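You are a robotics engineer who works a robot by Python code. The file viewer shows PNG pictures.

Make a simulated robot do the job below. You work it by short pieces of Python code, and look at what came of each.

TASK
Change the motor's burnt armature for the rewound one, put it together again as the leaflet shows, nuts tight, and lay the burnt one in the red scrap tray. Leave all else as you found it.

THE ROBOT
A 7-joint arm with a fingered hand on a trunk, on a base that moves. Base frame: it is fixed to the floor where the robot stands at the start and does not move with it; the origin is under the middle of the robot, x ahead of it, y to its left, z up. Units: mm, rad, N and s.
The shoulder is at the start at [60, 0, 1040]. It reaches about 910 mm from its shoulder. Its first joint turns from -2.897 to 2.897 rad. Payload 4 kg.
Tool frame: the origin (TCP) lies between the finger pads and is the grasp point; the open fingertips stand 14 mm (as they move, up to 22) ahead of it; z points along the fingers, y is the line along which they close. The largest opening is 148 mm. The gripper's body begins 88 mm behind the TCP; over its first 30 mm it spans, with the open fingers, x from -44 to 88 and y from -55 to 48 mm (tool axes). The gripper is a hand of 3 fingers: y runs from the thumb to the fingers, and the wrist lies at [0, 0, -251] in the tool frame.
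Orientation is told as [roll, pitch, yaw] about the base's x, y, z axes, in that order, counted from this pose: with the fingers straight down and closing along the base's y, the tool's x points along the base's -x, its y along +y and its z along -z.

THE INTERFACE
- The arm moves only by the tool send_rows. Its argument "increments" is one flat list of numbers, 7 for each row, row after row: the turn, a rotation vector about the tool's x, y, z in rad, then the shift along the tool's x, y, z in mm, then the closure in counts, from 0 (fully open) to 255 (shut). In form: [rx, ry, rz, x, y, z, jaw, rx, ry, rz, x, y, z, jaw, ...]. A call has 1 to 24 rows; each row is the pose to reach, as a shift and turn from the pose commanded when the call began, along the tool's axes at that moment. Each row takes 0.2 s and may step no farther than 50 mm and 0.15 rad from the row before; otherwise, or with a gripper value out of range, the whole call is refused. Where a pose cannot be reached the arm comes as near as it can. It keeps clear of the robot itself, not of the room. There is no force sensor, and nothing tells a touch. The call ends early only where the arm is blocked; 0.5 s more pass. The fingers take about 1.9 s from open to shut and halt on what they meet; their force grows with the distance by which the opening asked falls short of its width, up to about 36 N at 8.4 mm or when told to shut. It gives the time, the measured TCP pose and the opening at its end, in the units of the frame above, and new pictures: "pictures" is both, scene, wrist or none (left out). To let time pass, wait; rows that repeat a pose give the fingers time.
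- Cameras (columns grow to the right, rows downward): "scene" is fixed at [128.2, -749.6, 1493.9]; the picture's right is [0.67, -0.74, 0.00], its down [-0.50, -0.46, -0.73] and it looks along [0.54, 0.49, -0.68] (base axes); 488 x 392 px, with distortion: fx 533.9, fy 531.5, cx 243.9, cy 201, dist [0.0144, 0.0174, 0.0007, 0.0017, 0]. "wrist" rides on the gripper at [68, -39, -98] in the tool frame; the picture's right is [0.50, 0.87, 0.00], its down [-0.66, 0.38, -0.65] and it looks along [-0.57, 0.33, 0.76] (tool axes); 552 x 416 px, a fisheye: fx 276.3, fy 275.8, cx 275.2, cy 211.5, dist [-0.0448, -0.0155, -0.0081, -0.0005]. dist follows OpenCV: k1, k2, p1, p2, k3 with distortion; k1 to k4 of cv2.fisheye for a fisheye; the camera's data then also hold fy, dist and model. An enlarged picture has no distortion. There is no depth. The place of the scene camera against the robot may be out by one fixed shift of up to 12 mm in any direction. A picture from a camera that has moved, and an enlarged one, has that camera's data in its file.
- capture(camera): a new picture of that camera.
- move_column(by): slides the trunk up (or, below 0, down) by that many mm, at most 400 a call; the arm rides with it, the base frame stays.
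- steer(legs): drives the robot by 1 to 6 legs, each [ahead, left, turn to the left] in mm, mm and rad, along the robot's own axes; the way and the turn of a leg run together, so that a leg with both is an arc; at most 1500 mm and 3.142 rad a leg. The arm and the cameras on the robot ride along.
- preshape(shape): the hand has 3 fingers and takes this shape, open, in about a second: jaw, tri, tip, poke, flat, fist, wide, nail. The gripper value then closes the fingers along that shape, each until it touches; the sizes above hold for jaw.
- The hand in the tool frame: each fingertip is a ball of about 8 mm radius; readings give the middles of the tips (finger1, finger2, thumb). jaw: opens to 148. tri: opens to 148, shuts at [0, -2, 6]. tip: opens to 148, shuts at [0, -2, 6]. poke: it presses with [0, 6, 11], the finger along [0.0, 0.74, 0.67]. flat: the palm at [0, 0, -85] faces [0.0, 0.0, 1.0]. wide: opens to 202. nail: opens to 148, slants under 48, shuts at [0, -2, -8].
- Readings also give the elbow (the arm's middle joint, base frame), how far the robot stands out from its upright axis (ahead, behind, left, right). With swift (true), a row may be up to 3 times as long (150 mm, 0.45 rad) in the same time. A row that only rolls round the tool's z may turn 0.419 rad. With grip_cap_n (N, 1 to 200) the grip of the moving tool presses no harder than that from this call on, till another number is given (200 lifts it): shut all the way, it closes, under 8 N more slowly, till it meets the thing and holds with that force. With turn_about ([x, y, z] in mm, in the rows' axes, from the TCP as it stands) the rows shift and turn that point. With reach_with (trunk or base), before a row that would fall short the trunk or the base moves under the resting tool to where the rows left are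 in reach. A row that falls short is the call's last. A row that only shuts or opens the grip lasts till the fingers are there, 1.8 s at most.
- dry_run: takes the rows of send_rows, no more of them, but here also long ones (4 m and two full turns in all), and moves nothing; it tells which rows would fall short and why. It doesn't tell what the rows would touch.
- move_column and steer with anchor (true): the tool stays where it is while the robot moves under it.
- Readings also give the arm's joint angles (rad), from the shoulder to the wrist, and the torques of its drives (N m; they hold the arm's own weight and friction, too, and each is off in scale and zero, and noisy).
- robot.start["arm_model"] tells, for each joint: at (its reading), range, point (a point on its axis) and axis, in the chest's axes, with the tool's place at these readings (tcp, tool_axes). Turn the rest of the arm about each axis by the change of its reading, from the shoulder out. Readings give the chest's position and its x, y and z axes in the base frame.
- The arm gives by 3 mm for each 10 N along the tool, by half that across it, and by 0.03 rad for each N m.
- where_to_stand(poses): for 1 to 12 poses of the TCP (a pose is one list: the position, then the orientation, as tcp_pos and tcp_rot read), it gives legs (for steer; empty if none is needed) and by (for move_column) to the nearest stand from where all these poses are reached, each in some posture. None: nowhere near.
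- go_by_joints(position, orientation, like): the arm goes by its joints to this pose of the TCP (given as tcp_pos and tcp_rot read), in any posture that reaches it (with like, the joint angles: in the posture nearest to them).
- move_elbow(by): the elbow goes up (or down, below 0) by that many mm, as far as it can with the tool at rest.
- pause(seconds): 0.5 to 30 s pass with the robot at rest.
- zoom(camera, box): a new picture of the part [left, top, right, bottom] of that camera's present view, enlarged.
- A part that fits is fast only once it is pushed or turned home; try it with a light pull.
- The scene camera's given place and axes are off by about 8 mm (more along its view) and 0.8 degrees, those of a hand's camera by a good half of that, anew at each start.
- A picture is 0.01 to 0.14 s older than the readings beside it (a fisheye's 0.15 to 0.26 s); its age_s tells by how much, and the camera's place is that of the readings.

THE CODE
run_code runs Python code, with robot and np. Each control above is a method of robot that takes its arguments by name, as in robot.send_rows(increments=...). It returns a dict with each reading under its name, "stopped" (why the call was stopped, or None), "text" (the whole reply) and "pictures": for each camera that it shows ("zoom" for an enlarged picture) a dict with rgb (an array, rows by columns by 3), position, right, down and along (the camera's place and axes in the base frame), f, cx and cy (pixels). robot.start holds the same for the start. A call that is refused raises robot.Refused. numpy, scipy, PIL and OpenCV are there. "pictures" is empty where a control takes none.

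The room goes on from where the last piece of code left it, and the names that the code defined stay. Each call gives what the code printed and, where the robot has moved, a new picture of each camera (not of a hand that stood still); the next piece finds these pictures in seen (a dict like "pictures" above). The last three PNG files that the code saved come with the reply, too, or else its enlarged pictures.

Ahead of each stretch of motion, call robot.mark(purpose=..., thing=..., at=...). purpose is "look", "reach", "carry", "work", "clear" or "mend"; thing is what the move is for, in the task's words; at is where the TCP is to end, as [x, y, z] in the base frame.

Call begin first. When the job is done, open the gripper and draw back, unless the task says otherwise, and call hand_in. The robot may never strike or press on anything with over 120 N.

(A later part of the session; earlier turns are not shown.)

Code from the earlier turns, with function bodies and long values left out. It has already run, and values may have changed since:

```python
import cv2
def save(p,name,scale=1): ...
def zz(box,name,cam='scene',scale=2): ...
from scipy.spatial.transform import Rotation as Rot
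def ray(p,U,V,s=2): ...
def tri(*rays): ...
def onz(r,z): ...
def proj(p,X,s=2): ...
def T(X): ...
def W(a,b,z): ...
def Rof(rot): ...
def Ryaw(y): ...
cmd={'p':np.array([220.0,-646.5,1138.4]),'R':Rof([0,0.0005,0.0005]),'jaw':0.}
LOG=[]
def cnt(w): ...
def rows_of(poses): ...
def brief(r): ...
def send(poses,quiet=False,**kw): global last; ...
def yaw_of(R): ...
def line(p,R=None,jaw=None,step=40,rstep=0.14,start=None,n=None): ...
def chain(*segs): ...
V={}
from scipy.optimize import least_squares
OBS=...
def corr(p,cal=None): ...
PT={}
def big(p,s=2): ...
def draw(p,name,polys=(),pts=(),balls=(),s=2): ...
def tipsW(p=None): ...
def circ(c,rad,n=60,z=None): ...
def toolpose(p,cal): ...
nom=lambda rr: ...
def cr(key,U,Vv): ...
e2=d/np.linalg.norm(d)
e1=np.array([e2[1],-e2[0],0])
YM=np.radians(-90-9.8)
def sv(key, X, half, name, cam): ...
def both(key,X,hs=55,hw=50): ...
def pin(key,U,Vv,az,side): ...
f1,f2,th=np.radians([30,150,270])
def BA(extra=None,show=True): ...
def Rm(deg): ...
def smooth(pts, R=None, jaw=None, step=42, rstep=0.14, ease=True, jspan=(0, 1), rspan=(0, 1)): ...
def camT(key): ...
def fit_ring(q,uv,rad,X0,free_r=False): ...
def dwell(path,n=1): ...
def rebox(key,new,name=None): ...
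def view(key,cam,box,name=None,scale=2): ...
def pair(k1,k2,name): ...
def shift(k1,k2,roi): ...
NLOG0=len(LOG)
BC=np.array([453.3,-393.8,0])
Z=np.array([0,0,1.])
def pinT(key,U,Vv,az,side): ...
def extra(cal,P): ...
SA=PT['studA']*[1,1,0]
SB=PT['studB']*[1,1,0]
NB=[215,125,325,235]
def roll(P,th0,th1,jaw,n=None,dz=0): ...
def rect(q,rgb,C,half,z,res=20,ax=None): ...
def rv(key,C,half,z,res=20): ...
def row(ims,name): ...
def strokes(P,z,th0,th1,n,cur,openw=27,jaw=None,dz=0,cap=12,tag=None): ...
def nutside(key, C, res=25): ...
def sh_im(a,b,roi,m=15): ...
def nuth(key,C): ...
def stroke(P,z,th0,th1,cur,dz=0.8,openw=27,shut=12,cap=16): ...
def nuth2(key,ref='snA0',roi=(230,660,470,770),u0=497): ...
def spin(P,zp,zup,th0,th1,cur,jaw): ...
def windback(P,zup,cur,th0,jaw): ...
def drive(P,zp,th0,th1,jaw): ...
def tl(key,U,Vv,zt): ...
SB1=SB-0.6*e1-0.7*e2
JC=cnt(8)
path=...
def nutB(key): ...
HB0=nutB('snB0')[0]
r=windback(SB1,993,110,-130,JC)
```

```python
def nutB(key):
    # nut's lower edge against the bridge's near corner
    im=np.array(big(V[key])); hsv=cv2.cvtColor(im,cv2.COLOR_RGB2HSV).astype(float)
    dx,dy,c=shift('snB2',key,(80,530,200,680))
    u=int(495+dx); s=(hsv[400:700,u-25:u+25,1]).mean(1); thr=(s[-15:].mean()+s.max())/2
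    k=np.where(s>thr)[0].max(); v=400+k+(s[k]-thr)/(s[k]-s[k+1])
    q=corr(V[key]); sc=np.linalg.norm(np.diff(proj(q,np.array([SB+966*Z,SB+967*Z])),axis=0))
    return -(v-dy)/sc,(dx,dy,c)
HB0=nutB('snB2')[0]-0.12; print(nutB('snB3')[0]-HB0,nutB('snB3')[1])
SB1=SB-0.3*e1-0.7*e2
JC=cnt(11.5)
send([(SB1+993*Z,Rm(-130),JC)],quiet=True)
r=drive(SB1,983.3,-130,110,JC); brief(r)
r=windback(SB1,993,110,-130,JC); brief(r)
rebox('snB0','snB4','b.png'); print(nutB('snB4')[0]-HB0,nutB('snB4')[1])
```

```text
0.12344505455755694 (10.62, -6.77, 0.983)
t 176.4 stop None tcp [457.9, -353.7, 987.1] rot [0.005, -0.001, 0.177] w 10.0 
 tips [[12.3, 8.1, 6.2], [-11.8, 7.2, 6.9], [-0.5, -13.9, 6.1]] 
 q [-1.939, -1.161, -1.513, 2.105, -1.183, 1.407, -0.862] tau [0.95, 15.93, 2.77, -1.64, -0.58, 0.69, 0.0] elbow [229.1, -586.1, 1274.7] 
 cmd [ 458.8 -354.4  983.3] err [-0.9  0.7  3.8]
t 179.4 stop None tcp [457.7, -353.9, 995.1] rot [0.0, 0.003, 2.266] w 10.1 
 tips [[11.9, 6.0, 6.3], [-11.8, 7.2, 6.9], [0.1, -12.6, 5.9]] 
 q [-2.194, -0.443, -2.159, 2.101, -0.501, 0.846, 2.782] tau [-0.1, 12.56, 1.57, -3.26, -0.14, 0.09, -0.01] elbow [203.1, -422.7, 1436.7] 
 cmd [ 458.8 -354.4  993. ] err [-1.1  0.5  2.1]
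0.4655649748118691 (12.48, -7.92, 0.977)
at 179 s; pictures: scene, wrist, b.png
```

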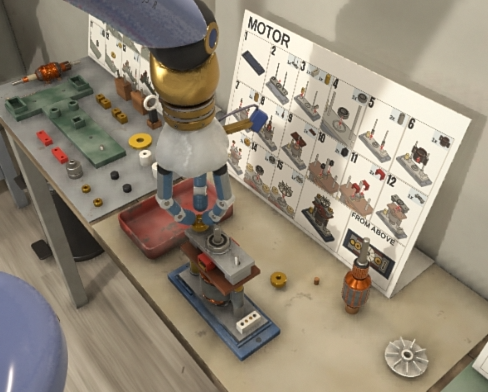

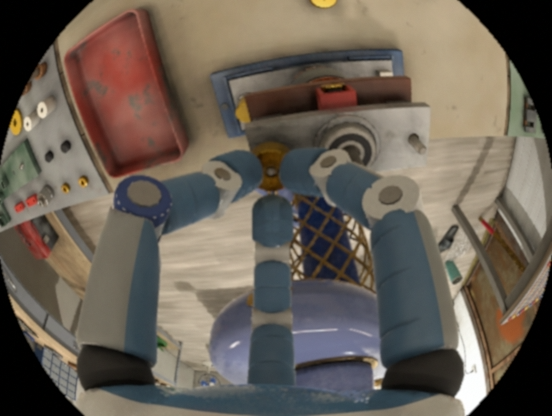

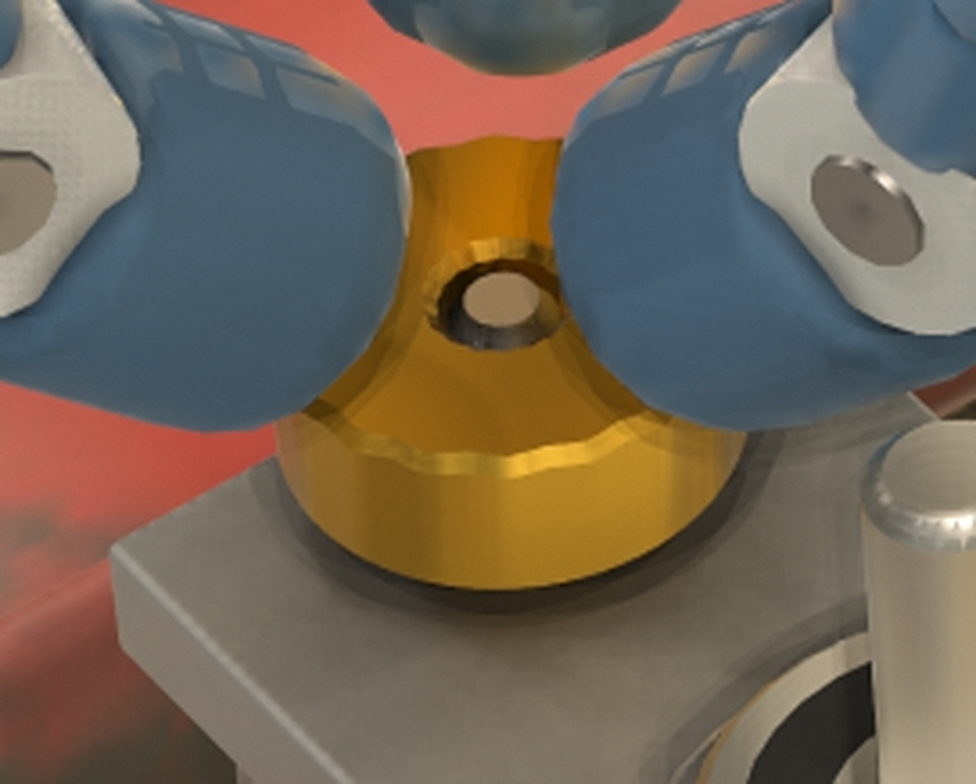

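```python
hB=0.5; JC=cnt(13)
send([(SB1+993*Z,Rm(-130),JC)],quiet=True)
for i in range(4):
    r=drive(SB1,976.8+hB+3.6,-130,115,JC); print('   ',r['tcp_pos'],r['joint torques'],r['fingertips'])
    r=windback(SB1,976.8+hB+15,115,-130,JC)
    rebox('snB0','snB4','b.png'); hn,d=nutB('snB4'); hn-=HB0; print(i,r['clock'],round(hn,2),d,r['tcp_pos'])
    dh=hn-hB; hB=hn
    if dh<0.25 or dh>1: break
```

```text
[458.0, -354.3, 985.5] [0.04, 14.86, 2.28, -1.61, -0.62, -0.07, 0.1] [[11.1, 7.9, 5.6], [-14.3, 11.9, 7.1], [-0.4, -14.5, 6.1]]
0 185.6 1.18 (12.3, -7.96, 0.976) [459.5, -355.8, 993.8]
    [459.7, -354.8, 987.0] [0.23, 13.55, 1.6, -0.78, -0.4, 0.1, 0.04] [[13.6, 8.2, 5.5], [-12.4, 8.4, 5.7], [0.2, -14.2, 6.6]]
1 191.3 1.83 (12.36, -8.09, 0.976) [459.4, -355.3, 993.7]
    [458.9, -354.3, 989.2] [-0.7, 14.84, 1.86, -1.41, -0.47, 0.0, 0.04] [[12.2, 8.6, 6.2], [-14.0, 10.3, 7.3], [-0.3, -14.1, 6.4]]
2 197.1 2.57 (14.0, -6.84, 0.979) [460.4, -354.0, 996.1]
    [458.8, -354.6, 988.9] [-0.05, 13.52, 1.12, -1.24, -0.59, 0.02, -0.01] [[12.5, 8.0, 6.5], [-11.8, 6.4, 5.6], [0.3, -14.0, 6.1]]
3 202.7 3.16 (11.97, -7.59, 0.982) [460.5, -354.0, 995.0]
at 203 s; pictures: scene, wrist, b.png
```

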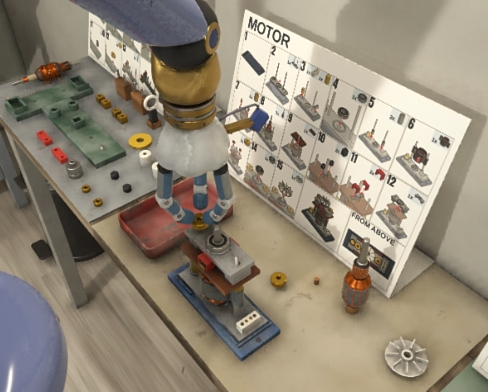

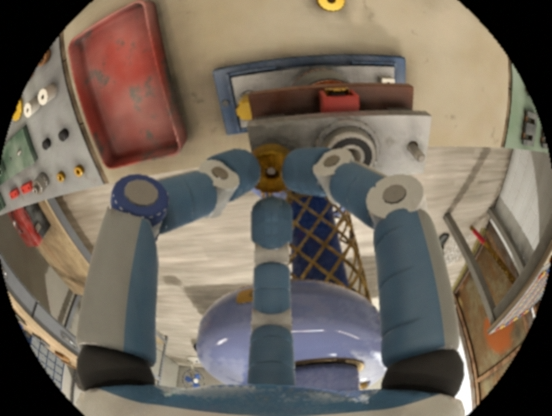

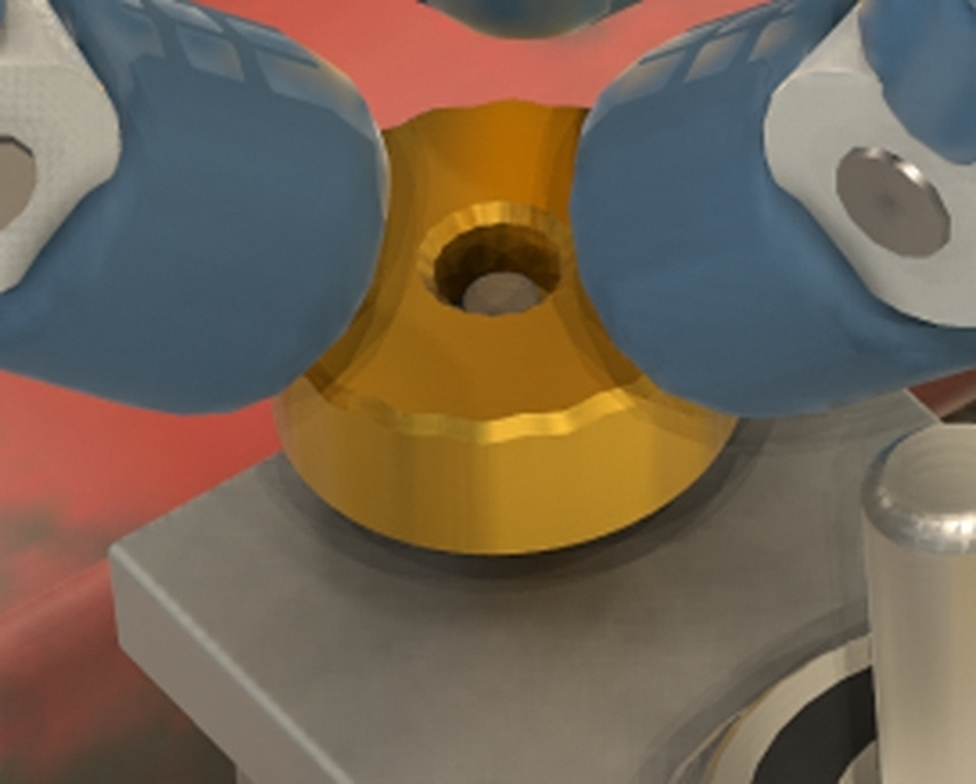

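```python
for i in range(2):
    r=drive(SB1,976.8+hB+3.8,-130,120,JC); print('   ',r['tcp_pos'],r['joint torques'],r['fingertips'])
    r=windback(SB1,976.8+hB+15,120,-130 if i==0 else -100,JC)
    rebox('snB0','snB4','b.png'); hn,d=nutB('snB4'); hn-=HB0; print(i,r['clock'],round(hn,2),d,r['tcp_pos'])
    dh=hn-hB; hB=hn
    if dh<0.25 or dh>1: break
```

```text
[459.2, -354.6, 989.2] [-0.28, 14.32, 1.82, -1.43, -0.33, -0.07, 0.03] [[12.4, 8.1, 6.4], [-14.2, 10.3, 7.4], [0.4, -14.4, 6.5]]
0 208.7 3.39 (12.44, -8.38, 0.985) [460.6, -355.3, 995.3]
at 209 s; pictures: scene, wrist, b.png
```

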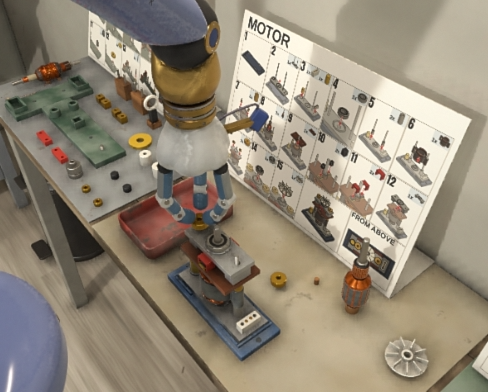

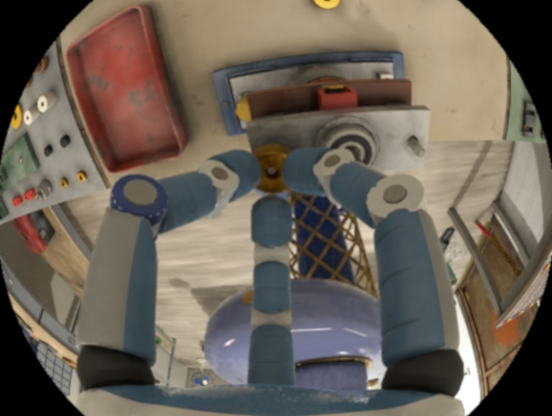

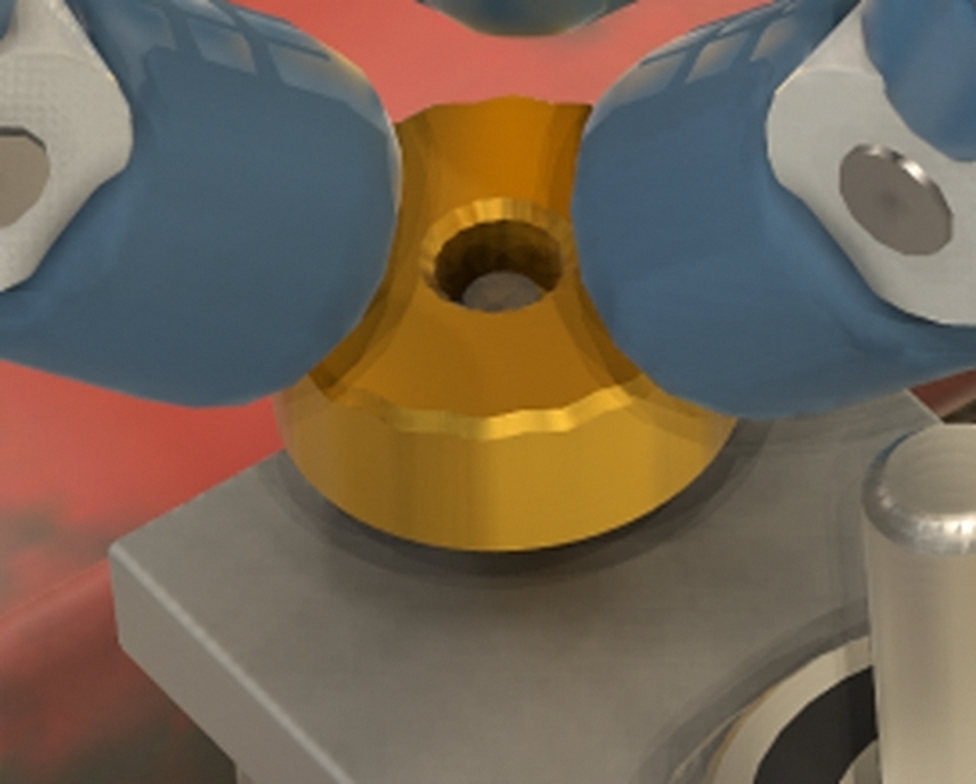

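```python
send([(cmd['p'],Rm(-130),cnt(14))],quiet=True); JC=cnt(14)
r=drive(SB1,976.8+hB+2.8,-130,115,JC); print('   ',r['tcp_pos'],r['joint torques'],r['fingertips'])
r=windback(SB1,976.8+hB+15,115,-130,JC)
rebox('snB0','snB4','b.png'); hn,d=nutB('snB4'); hn-=HB0; print(r['clock'],round(hn,2),d,r['tcp_pos'])
```

```text
[459.6, -355.2, 987.8] [-0.37, 14.66, 2.65, -1.54, -0.35, -0.09, 0.02] [[14.3, 7.7, 6.4], [-13.4, 7.9, 4.9], [0.5, -14.5, 6.1]]
214.8 3.44 (13.75, -7.7, 0.984) [459.1, -353.6, 995.4]
at 215 s; pictures: scene, wrist, b.png
```

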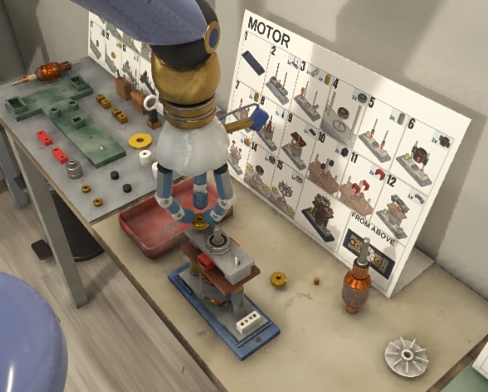

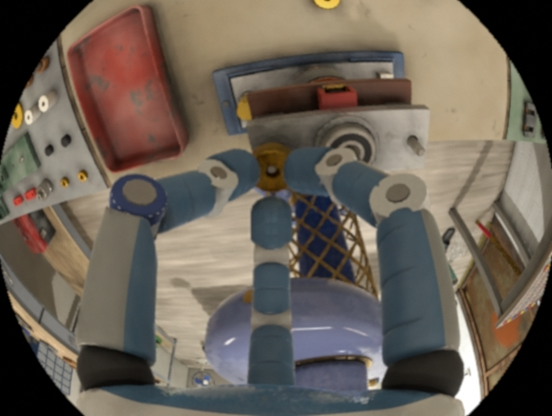

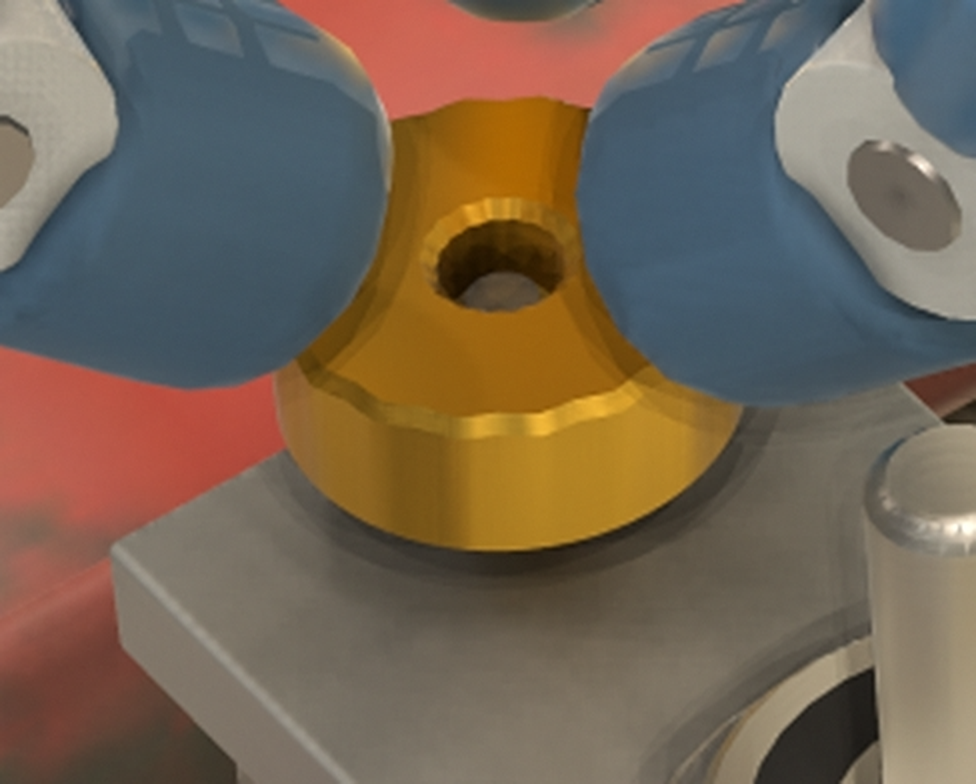

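```python
robot.mark(purpose='reach',thing='left nut',at=list(SB1+976.5*Z))
p=cmd['p']
path=[(p,Rm(-112),cnt(32)),(p,Rm(-96),cnt(32)),(SB1+985*Z,Rm(-90),cnt(32)),(SB1+976.7*Z,Rm(-90),cnt(32)),(SB1+976.7*Z,Rm(-90),255)]
r=send(path,grip_cap_n=10); view('wn14','wrist',NB)
robot.mark(purpose='carry',thing='left nut',at=list(SB1+1000*Z))
r=send(dwell(chain(dict(p=SB1+983*Z,n=2),dict(p=SB1+1000*Z,n=2))))
view('wn15','wrist',NB); pair('wn14','wn15','b.png')
```

```text
t 217.0 stop None tcp [458.3, -354.1, 978.6] rot [0.0, -0.002, 2.969] w 20.0 
 tips [[16.5, 9.8, 6.2], [-16.5, 9.4, 5.3], [0.0, -17.8, 6.5]] 
 q [-2.162, -0.527, -2.105, 2.114, -0.618, 0.845, 2.18] tau [-0.28, 13.99, 1.64, -3.33, -0.2, -0.1, 0.1] elbow [215.9, -447.1, 1424.5] 
 cmd [ 458.8 -354.4  976.7] err [-0.5  0.3  1.9]
t 218.3 stop None tcp [459.1, -355.5, 1001.5] rot [0.0, -0.002, 2.969] w 19.6 
 tips [[16.5, 9.8, 6.2], [-16.5, 9.4, 5.3], [-0.1, -17.4, 6.3]] 
 q [-2.11, -0.483, -2.044, 2.093, -0.559, 0.897, 2.133] tau [-0.93, 12.3, 1.82, -3.63, -0.12, 0.06, 0.07] elbow [200.9, -435.9, 1430.1] 
 cmd [ 458.8 -354.4 1000. ] err [ 0.3 -1.1  1.5]
at 218 s; pictures: scene, wrist, b.png
```

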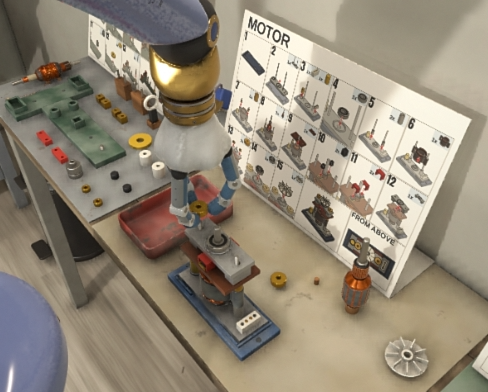

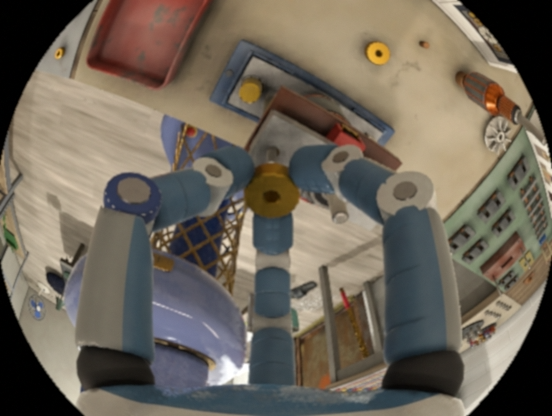

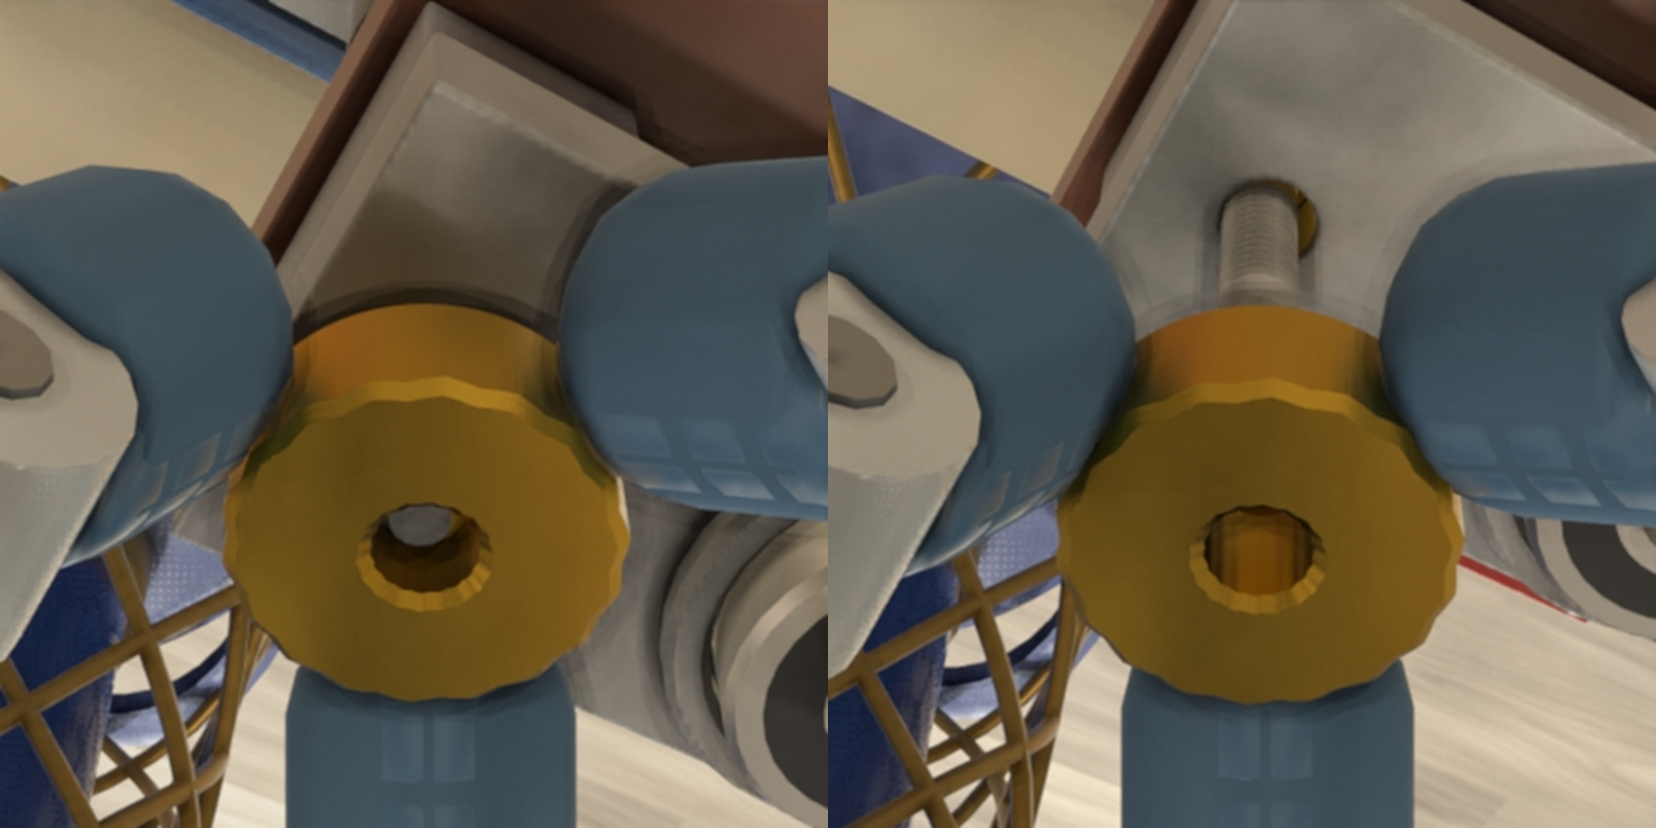

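```python
NBP=W(92,38,0)
robot.mark(purpose='carry',thing='left nut',at=list(NBP+841.3*Z))
path=smooth([SB1+1012*Z,NBP+1000*Z,NBP+841.3*Z],Rm(-60),rspan=(0.15,0.7))
r=send(dwell(path))
robot.mark(purpose='clear',thing='left nut',at=list(NBP+870*Z))
r=send([(NBP+841.3*Z,Rm(-60),cnt(32))])
view('wn16','wrist',NB,'b.png'); sv('s31',W(0,0,965),62,'a.png','scene')
```

```text
t 220.5 stop None tcp [550.6, -375.7, 843.5] rot [-0.003, 0.001, -2.788] w 20.7 
 tips [[16.5, 8.1, 5.4], [-14.9, 9.2, 4.5], [-0.4, -18.0, 5.7]] 
 q [-2.347, -1.07, -2.229, 1.775, -1.089, 0.897, 1.852] tau [0.03, 22.75, 3.89, -1.97, -0.08, -0.08, 0.07] elbow [319.6, -506.1, 1281.2] 
 cmd [ 549.8 -372.4  841.3] err [ 0.8 -3.3  2.2]
t 221.8 stop None tcp [550.5, -375.6, 843.7] rot [-0.003, 0.001, -2.788] w 30.8 
 tips [[20.3, 11.1, 5.6], [-19.9, 12.5, 6.0], [0.5, -24.1, 6.1]] 
 q [-2.347, -1.07, -2.229, 1.777, -1.089, 0.897, 1.852] tau [-0.38, 21.79, 4.08, -2.1, -0.09, 0.01, 0.06] elbow [319.6, -506.1, 1281.2] 
 cmd [ 549.8 -372.4  841.3] err [ 0.7 -3.2  2.4]
at 222 s; pictures: scene, wrist, b.png, a.png
```

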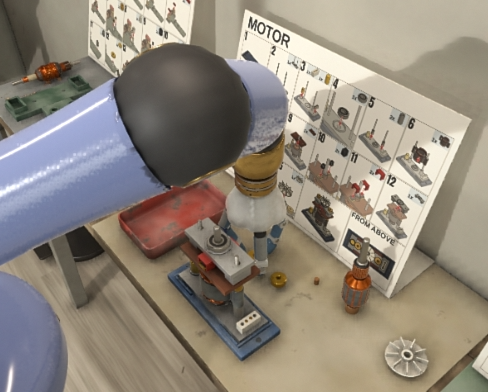

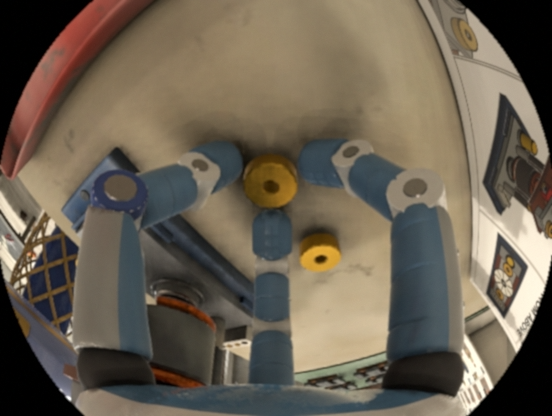

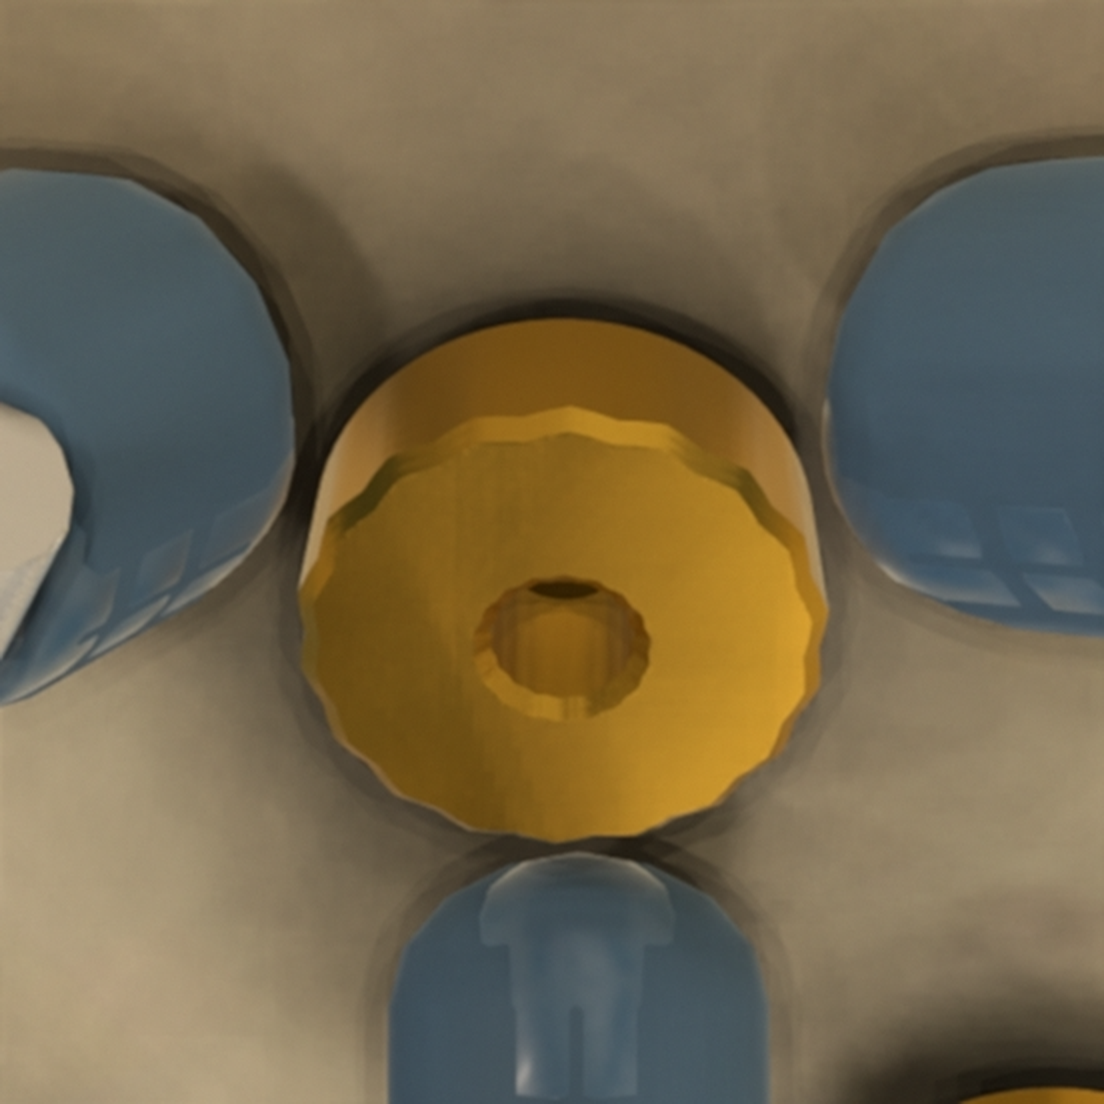

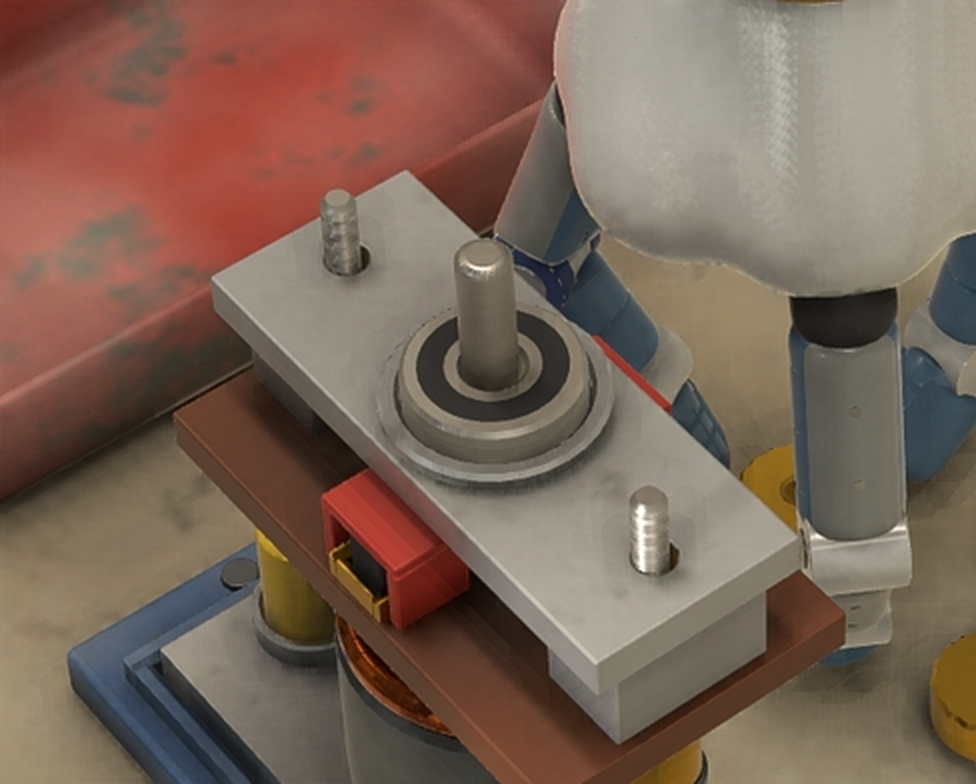

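```python
robot.mark(purpose='reach',thing='upper bearing',at=list(BC+977*Z))
path=smooth([NBP+1015*Z,W(10,4,1025)],Rm(0),rspan=(0.3,1))
r=send(path)
r=robot.preshape(shape='nail'); last=r; cmd['jaw']=0; print(r['text'])
BC=onz(cr('s31',493,367),970.8)*[1,1,0]; print(T(BC))
r=send(dwell([(BC+1020*Z,Rm(0),cnt(100)),(BC+1015*Z,Rm(0),cnt(70)),(BC+1010*Z,Rm(0),cnt(40)),(BC+1005*Z,Rm(0),cnt(40)),(BC+1000*Z,Rm(0),cnt(40)),(BC+996*Z,Rm(0),cnt(40))]))
both('32',BC+985*Z,50,55)
```

```text
t 224.5 stop None tcp [462.3, -393.9, 1026.1] rot [0.001, -0.004, -1.74] w 30.9 
 tips [[20.6, 12.3, 5.4], [-19.9, 12.5, 6.0], [0.5, -24.1, 6.1]] 
 q [-1.838, -0.855, -1.614, 2.028, -0.925, 1.248, 0.77] tau [-0.34, 14.24, 4.07, -2.93, -0.05, 0.12, 0.12] elbow [186.6, -544.4, 1359.1] 
 cmd [ 463.2 -392.  1025. ] err [-0.9 -1.9  1.1]
clock: 225.4
tcp_pos: [462.4, -394.2, 1026.1]
tcp_rot: [-0.001, -0.003, -1.744]
grip_width: 138.0
shape: nail
fingertips: [[69.7, 39.6, 6.0], [-69.8, 39.4, 6.2], [1.2, -80.4, 6.6]]
joint angles: [-1.84, -0.855, -1.616, 2.026, -0.923, 1.25, 0.773]
joint torques: [-0.08, 14.6, 4.17, -2.94, -0.07, 0.04, 0.07]
elbow: [188.2, -545.7, 1357.9]
trunk travel left (down, up): [-575.0, 15.0]
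robot x, y, heading: [24.2, -310.7, -0.002]
stands out: [502.0, 299.0, 316.0, 319.0]
chest position: [23.9, -309.8, 1139.5]
chest axes: [[1.0, 0.0015, 0.0], [-0.0015, 1.0, 0.0], [0.0, 0.0, 1.0]]
[ 0.8 -0.6  0. ]
t 227.3 stop None tcp [453.9, -396.7, 999.0] rot [-0.001, -0.003, -1.744] w 52.8 
 tips [[26.3, 15.0, -7.4], [-25.4, 14.9, -7.6], [0.4, -36.3, -2.7]] 
 q [-1.834, -0.871, -1.665, 2.087, -0.972, 1.183, 0.799] tau [-0.01, 14.92, 4.24, -2.56, -0.05, 0.03, 0.09] elbow [186.3, -550.4, 1354.3] 
 cmd [ 453.4 -394.9  996. ] err [ 0.5 -1.8  3. ]
at 228 s; pictures: scene, wrist, a.png, b.png
```

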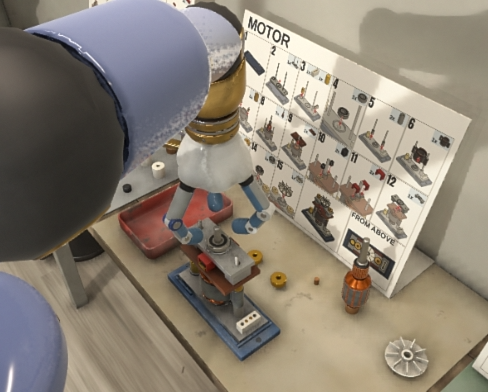

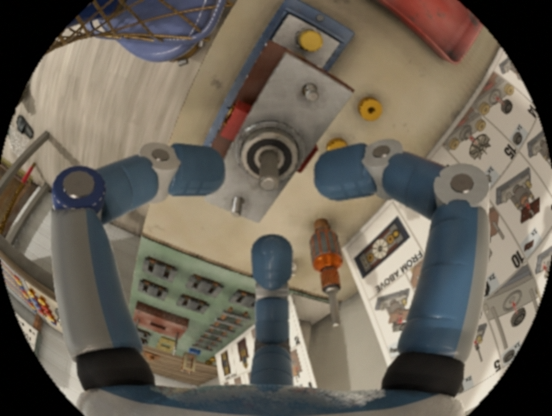

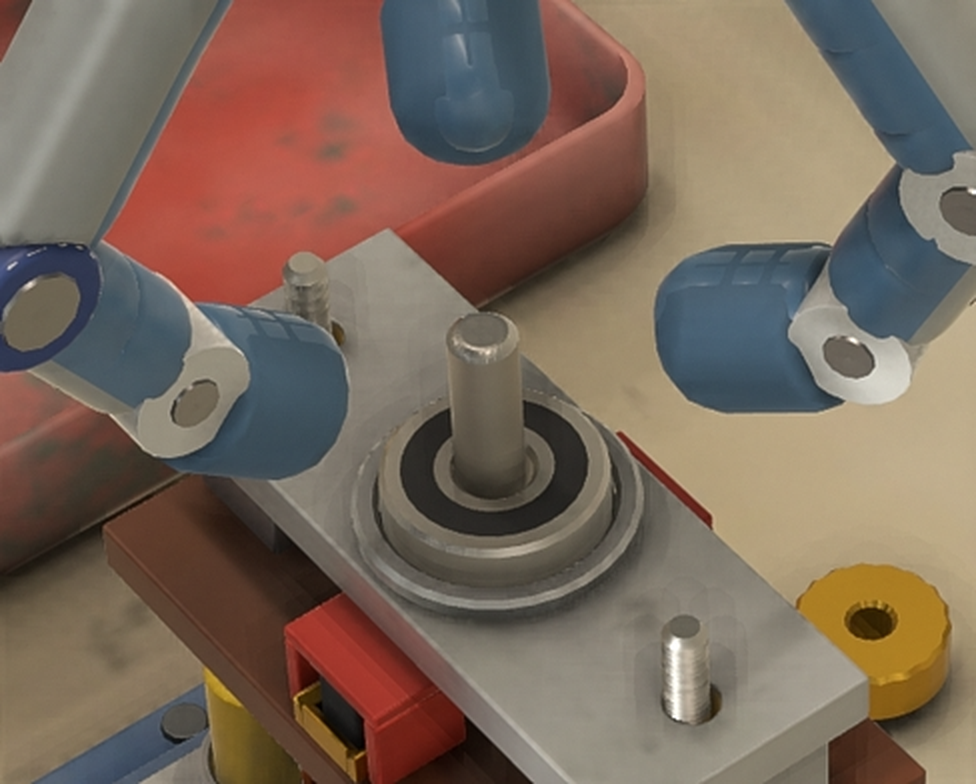

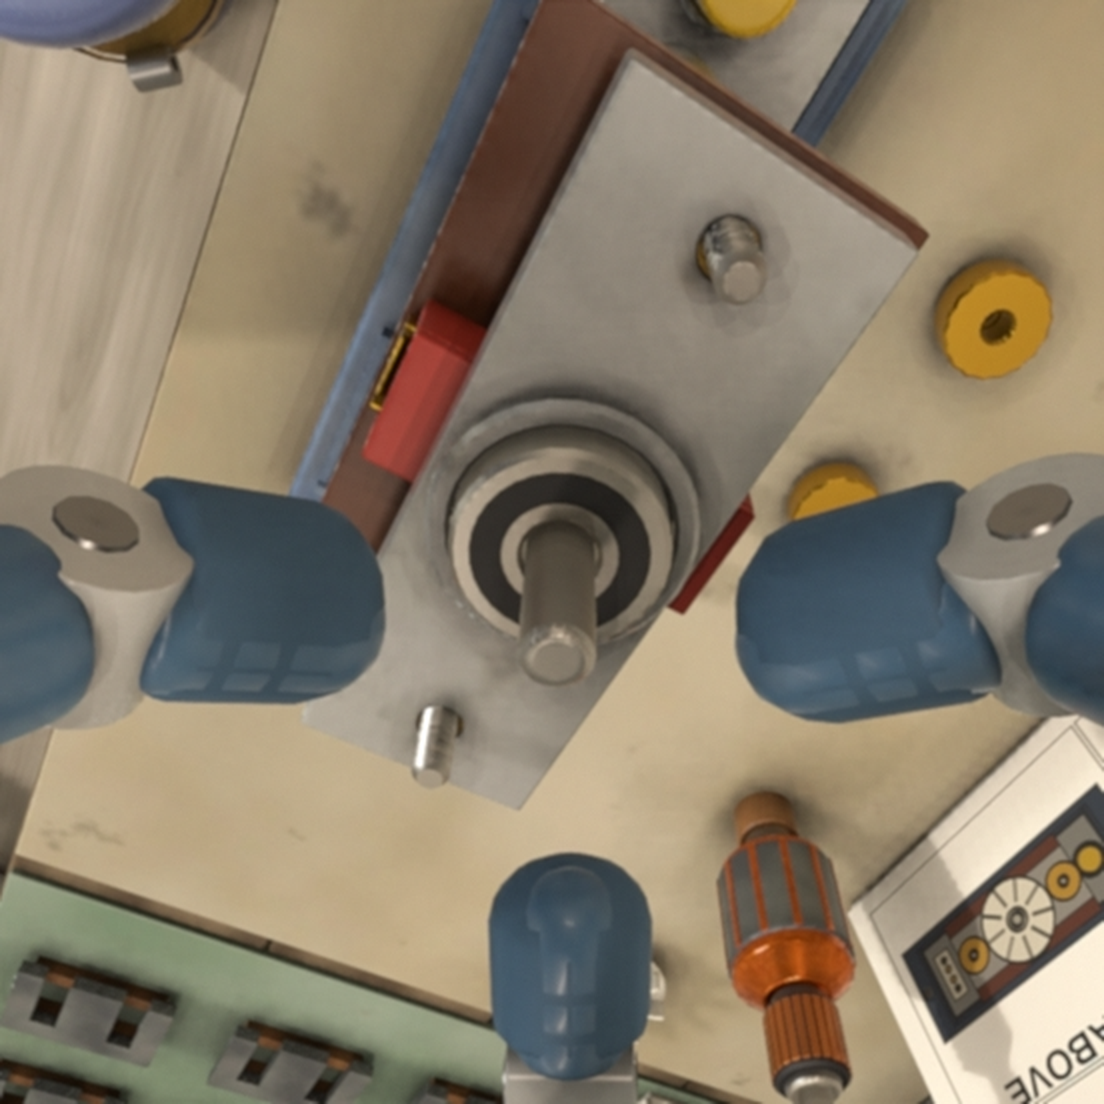

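```python
for l in LOG[NLOG0:]:
    r_=l[3]; e=np.array(r_['tcp_pos'])-l[0]; dr=Rot.from_matrix(Rof(r_['tcp_rot'])@l[1].T).as_rotvec()*1000
    if abs(l[2]-255)>1 and r_['clock']>140 or r_['clock']>215 or r_['clock']<32: print(r_['clock'],l[0],round(np.degrees(yaw_of(l[1])-YM)),e,dr)
c=robot.capture(camera='wrist'); print(c['text'])
```

```text
22.8 [ 453.3 -393.8  977. ] 0 [ 0.3 -0.2 -1.3] [ 0.6 -2.1  1.8]
23.3 [ 453.3 -393.8  975.5] 0 [-0.9  0.1 -0.7] [ 0.5 -3.1  1.8]
24.5 [ 453.3 -393.8  976.7] 0 [-0.2  0.5  0.6] [ 0.5 -3.1  1.8]
25.8 [ 453.3 -393.8  988.7] 0 [-0.2 -0.2  0.3] [ 0.5 -3.1  1.8]
27.1 [ 453.3 -393.8  987. ] 0 [ 0.5 -0.5  1.1] [ 0.5 -3.1  1.8]
27.8 [ 453.3 -393.8  983. ] 0 [0.3 0.2 1. ] [ 0.5 -3.1  1.8]
28.6 [ 453.3 -393.8  979.5] 0 [-1.5 -0.3  3.3] [ 1.  -0.2  1.8]
31.4 [ 445.5 -434.3  990. ] -52 [-0.5 -0.8  1.1] [ 4.9 -0.7  3.4]
141.7 [ 445.2 -434.2  988.5] 115 [ 0.  -0.9  4.2] [ 3.7 -2.1 -8.3]
144.7 [ 445.2 -434.2  996. ] 230 [ 1.4 -0.5  1.6] [ 3.3 -2.4  2.6]
147.6 [ 445.2 -434.2  988.3] 110 [-0.1 -0.8  4.5] [-1.6 -2.3  5. ]
150.4 [ 445.2 -434.2  996. ] 230 [ 1.7 -0.9  1.6] [-3.2 -4.  -2.4]
159.4 [ 539.6 -431.5  841.5] -60 [1.3 0.3 0.7] [-0.9 -0.3 -4. ]
162.0 [ 459.2 -353.7  986. ] 248 [1.4 0.5 0.8] [ 4.7  1.8 -2.6]
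163.8 [ 458.5 -354.3  976.5] 247 [-0.1 -1.5  0.8] [ 5.3 -1.   1.9]
165.1 [ 458.5 -354.3  976.5] -66 [0.9 0.4 1.7] [ 0.2 -1.  -2.2]
167.1 [ 458.5 -354.3  995. ] 230 [1.5 0.3 0.7] [-2.8  0.2 -3.4]
170.0 [ 458.5 -354.3  984.7] 110 [0.3 0.6 3.8] [ 6.4 -1.9 -3. ]
172.9 [ 458.5 -354.3  993. ] 230 [ 0.5 -1.8  2.2] [-1.2  2.9 -1.4]
173.5 [ 458.8 -354.4  993. ] 230 [ 0.1 -1.5  2.3] [0.9 2.1 3.6]
176.4 [ 458.8 -354.4  983.3] 110 [-0.9  0.7  3.8] [ 5.1 -0.1 -1. ]
179.4 [ 458.8 -354.4  993. ] 230 [-1.1  0.5  2.1] [-2.3 -1.9 -6.4]
179.9 [ 458.8 -354.4  993. ] 230 [-1.   0.5  1.9] [-2.3 -1.9 -4.4]
182.7 [ 458.8 -354.4  980.9] 115 [-0.8  0.1  4.6] [-3.9 -1.  -0.3]
185.6 [ 458.8 -354.4  992.3] 230 [ 0.7 -1.4  1.5] [ 0.2  2.8 -3.4]
188.4 [ 458.8 -354.4  981.6] 115 [ 0.9 -0.4  5.4] [ 7.3 -0.1 -2.3]
191.3 [ 458.8 -354.4  993. ] 230 [ 0.6 -0.9  0.7] [ 3.5 -1.   0.6]
194.1 [ 458.8 -354.4  982.2] 115 [0.1 0.1 7. ] [1.9 0.5 1.7]
197.1 [ 458.8 -354.4  993.6] 230 [1.6 0.4 2.5] [-0.6  0.8 -0.4]
200.0 [ 458.8 -354.4  983. ] 115 [ 0.  -0.2  5.9] [ 4.2 -4.  -0.3]
202.7 [ 458.8 -354.4  994.4] 230 [1.7 0.4 0.6] [ 3.5 -1.  -3.4]
205.8 [ 458.8 -354.4  983.8] 120 [ 0.4 -0.2  5.4] [-1.4  3.8  0.4]
208.7 [ 458.8 -354.4  995. ] 230 [ 1.8 -0.9  0.3] [-0.5  2.2 -0.4]
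209.1 [ 458.8 -354.4  995. ] 230 [ 1.9 -0.5  0.3] [-0.5  2.2 -0.4]
211.9 [ 458.8 -354.4  983. ] 115 [ 0.8 -0.8  4.8] [-1.6 -5.6  0.7]
214.8 [ 458.8 -354.4  995.2] 230 [0.3 0.8 0.2] [ 4.3  1.  -5.4]
217.0 [ 458.8 -354.4  976.7] 270 [-0.5  0.3  1.9] [ 0.3  2.  -1.6]
218.3 [ 458.8 -354.4 1000. ] 270 [ 0.3 -1.1  1.5] [ 0.3  2.  -1.6]
220.5 [ 549.8 -372.4  841.3] -60 [ 0.8 -3.3  2.2] [3.2 0.1 1. ]
221.8 [ 549.8 -372.4  841.3] -60 [ 0.7 -3.2  2.4] [3.2 0.1 1. ]
224.5 [ 463.2 -392.  1025. ] 0 [-0.9 -1.9  1.1] [-4.1 -0.3  1.8]
227.3 [ 453.4 -394.9  996. ] 0 [ 0.5 -1.8  3. ] [-2.8  1.5 -2.2]
taken
at 228 s; pictures: none, as the robot has not moved
```

```python
def camW(key,t,R):
    q=camT(key); o=dict(q); o['position']=t+R@q['position']
    for k in('right','down','along'): o[k]=R@q[k]
    return o
def pnp(key,pairs,sp=2.0,sr=3.0,show=True):
    p=V[key]; X=np.array([a for a,b in pairs],float); U=np.array([b for a,b in pairs],float)
    def f(x): 
        R=Rot.from_rotvec(x[3:]/1000).as_matrix()@p['cmdR']
        return np.r_[(proj(camW(key,p['cmdp']+x[:3],R),X)-U).ravel()/1.5,x[:3]/sp,x[3:]/sr]
    s=least_squares(f,np.zeros(6),loss='soft_l1',f_scale=2); x=s.x
    t=p['cmdp']+x[:3]; R=Rot.from_rotvec(x[3:]/1000).as_matrix()@p['cmdR']
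    if show: print(key,'true-cmd',x[:3],'rot',x[3:],'sd',np.sqrt(np.diag(np.linalg.inv(s.jac.T@s.jac)))[:3],'res',np.round(np.linalg.norm(s.fun[:-6].reshape(-1,2),axis=1)*1.5,1))
    p['t']=t;p['R']=R
    return t,R
sA=onz(cr('s32',685,627),976.5); sB=onz(cr('s32',303,265),976.9); sS=onz(cr('s32',483,330),996.4); sC=onz(cr('s32',494,466),970.8)
print(T(sA),T(sB),T(sS),T(sC))
t,R=pnp('w32',[(sA,(431,775)),(sB,(741,279)),(sS,(555,658)),(sC,(559,552)),(PT['pnA'],(972,955)),(PT['pnB'],(1063,880)),(PT['pBL'],(1098,785)),(PT['pTR'],(925,1040))])
for k in ['w11','w12','w4']:
    pnp(k,[(PT[n],u) for n,u in OBS[k].items()])
r=robot.pause(seconds=0.5) if False else None
```

```text
[  0.5 -41.3 976.5] [ -0.1  40.2 976.9] [  0.7  -0.3 996.4] [  1.2  -0.1 970.8]
w32 true-cmd [ 1.2 -1.6  2.4] rot [-6.7  0.   2. ] sd [0.2 0.2 0.5] res [ 3.   3.4  2.6  7.7  0.5  1.2  2.4 17.6]
w11 true-cmd [ 1.   1.9 -1.3] rot [-0.2 -3.4  1.4] sd [0.1 0.1 0.2] res [1.4 3.8 0.3 0.5 1.4 0.1 1.4 1.1 1. ]
w12 true-cmd [-0.1  0.5 -0.1] rot [-0.1 -2.9  4.6] sd [0.1 0.1 0.2] res [1.3 1.3 1.7 0.3 2.  0.9 2.1]
w4 true-cmd [0.6 1.1 0.5] rot [0.2 0.7 2.8] sd [0.1 0.1 0.3] res [0.8 1.5 0.5 1.1 1.  1.3]
at 228 s; pictures: none, as the robot has not moved
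```

```python
cmd['p']=cmd['p']+np.array([0.6,-1.9,2.2]); V['w32']['cmdp']=cmd['p'].copy()
t,R=pnp('w32',[(sA,(431,775)),(sB,(741,279)),(sS,(555,658)),(PT['pnA'],(972,955)),(PT['pnB'],(1063,880)),(PT['pBL'],(1098,785))])
def wr(key,U,Vv): return ray(camW(key,V[key]['t'],V[key]['R']),U,Vv)
for n,a,b in [('clip top outer B',(285,632),(418,331)),('clip top outer A',(378,722),(364,458)),('br FB',None,None),('br BB',(389,229),(918,251)),('br BA',(868,680),(519,810)),('clip rear A',(712,515),(683,614)),('bearing',(494,466),(559,552)),('nutB',(871,621),(997,326))]:
    if a: X,e=tri(cr('s32',*a),wr('w32',*b)); print(n,T(X),e)
print('f1',pinT('w32',1029,510,f1,9.5),'thumb',pinT('w32',96,523,th,9.5))
p=sv('s33',W(-20,0,950),22,'a.png','scene'); view('w33','wrist',[300,130,420,220],'b.png'); sv('s34',t+R@np.array([-33,19,-7]),24,'c.png','scene')
```

```text
w32 true-cmd [0.3 0.2 0.5] rot [-4.   0.3  1. ] sd [0.2 0.2 0.4] res [1.  1.9 4.4 1.  1.4 1.4]
clip top outer B [-27.    8.6 951. ] [0.2 0.2]
clip top outer A [-26.5 -11.6 951.4] [0.2 0.2]
br BB [ 20.1  50.5 963. ] [0.1 0.1]
br BA [ 20.6 -52.9 962.6] [0.3 0.3]
clip rear A [ 28.1 -10.9 952. ] [0. 0.]
bearing [  0.5  -0.9 971.8] [0.2 0.2]
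nutB [ 93.7  35.6 842.2] [0.2 0.2]
f1 [ 49.4 -21.5] thumb [ 47.7 -21.1]
at 228 s; pictures: a.png, b.png, c.png
```

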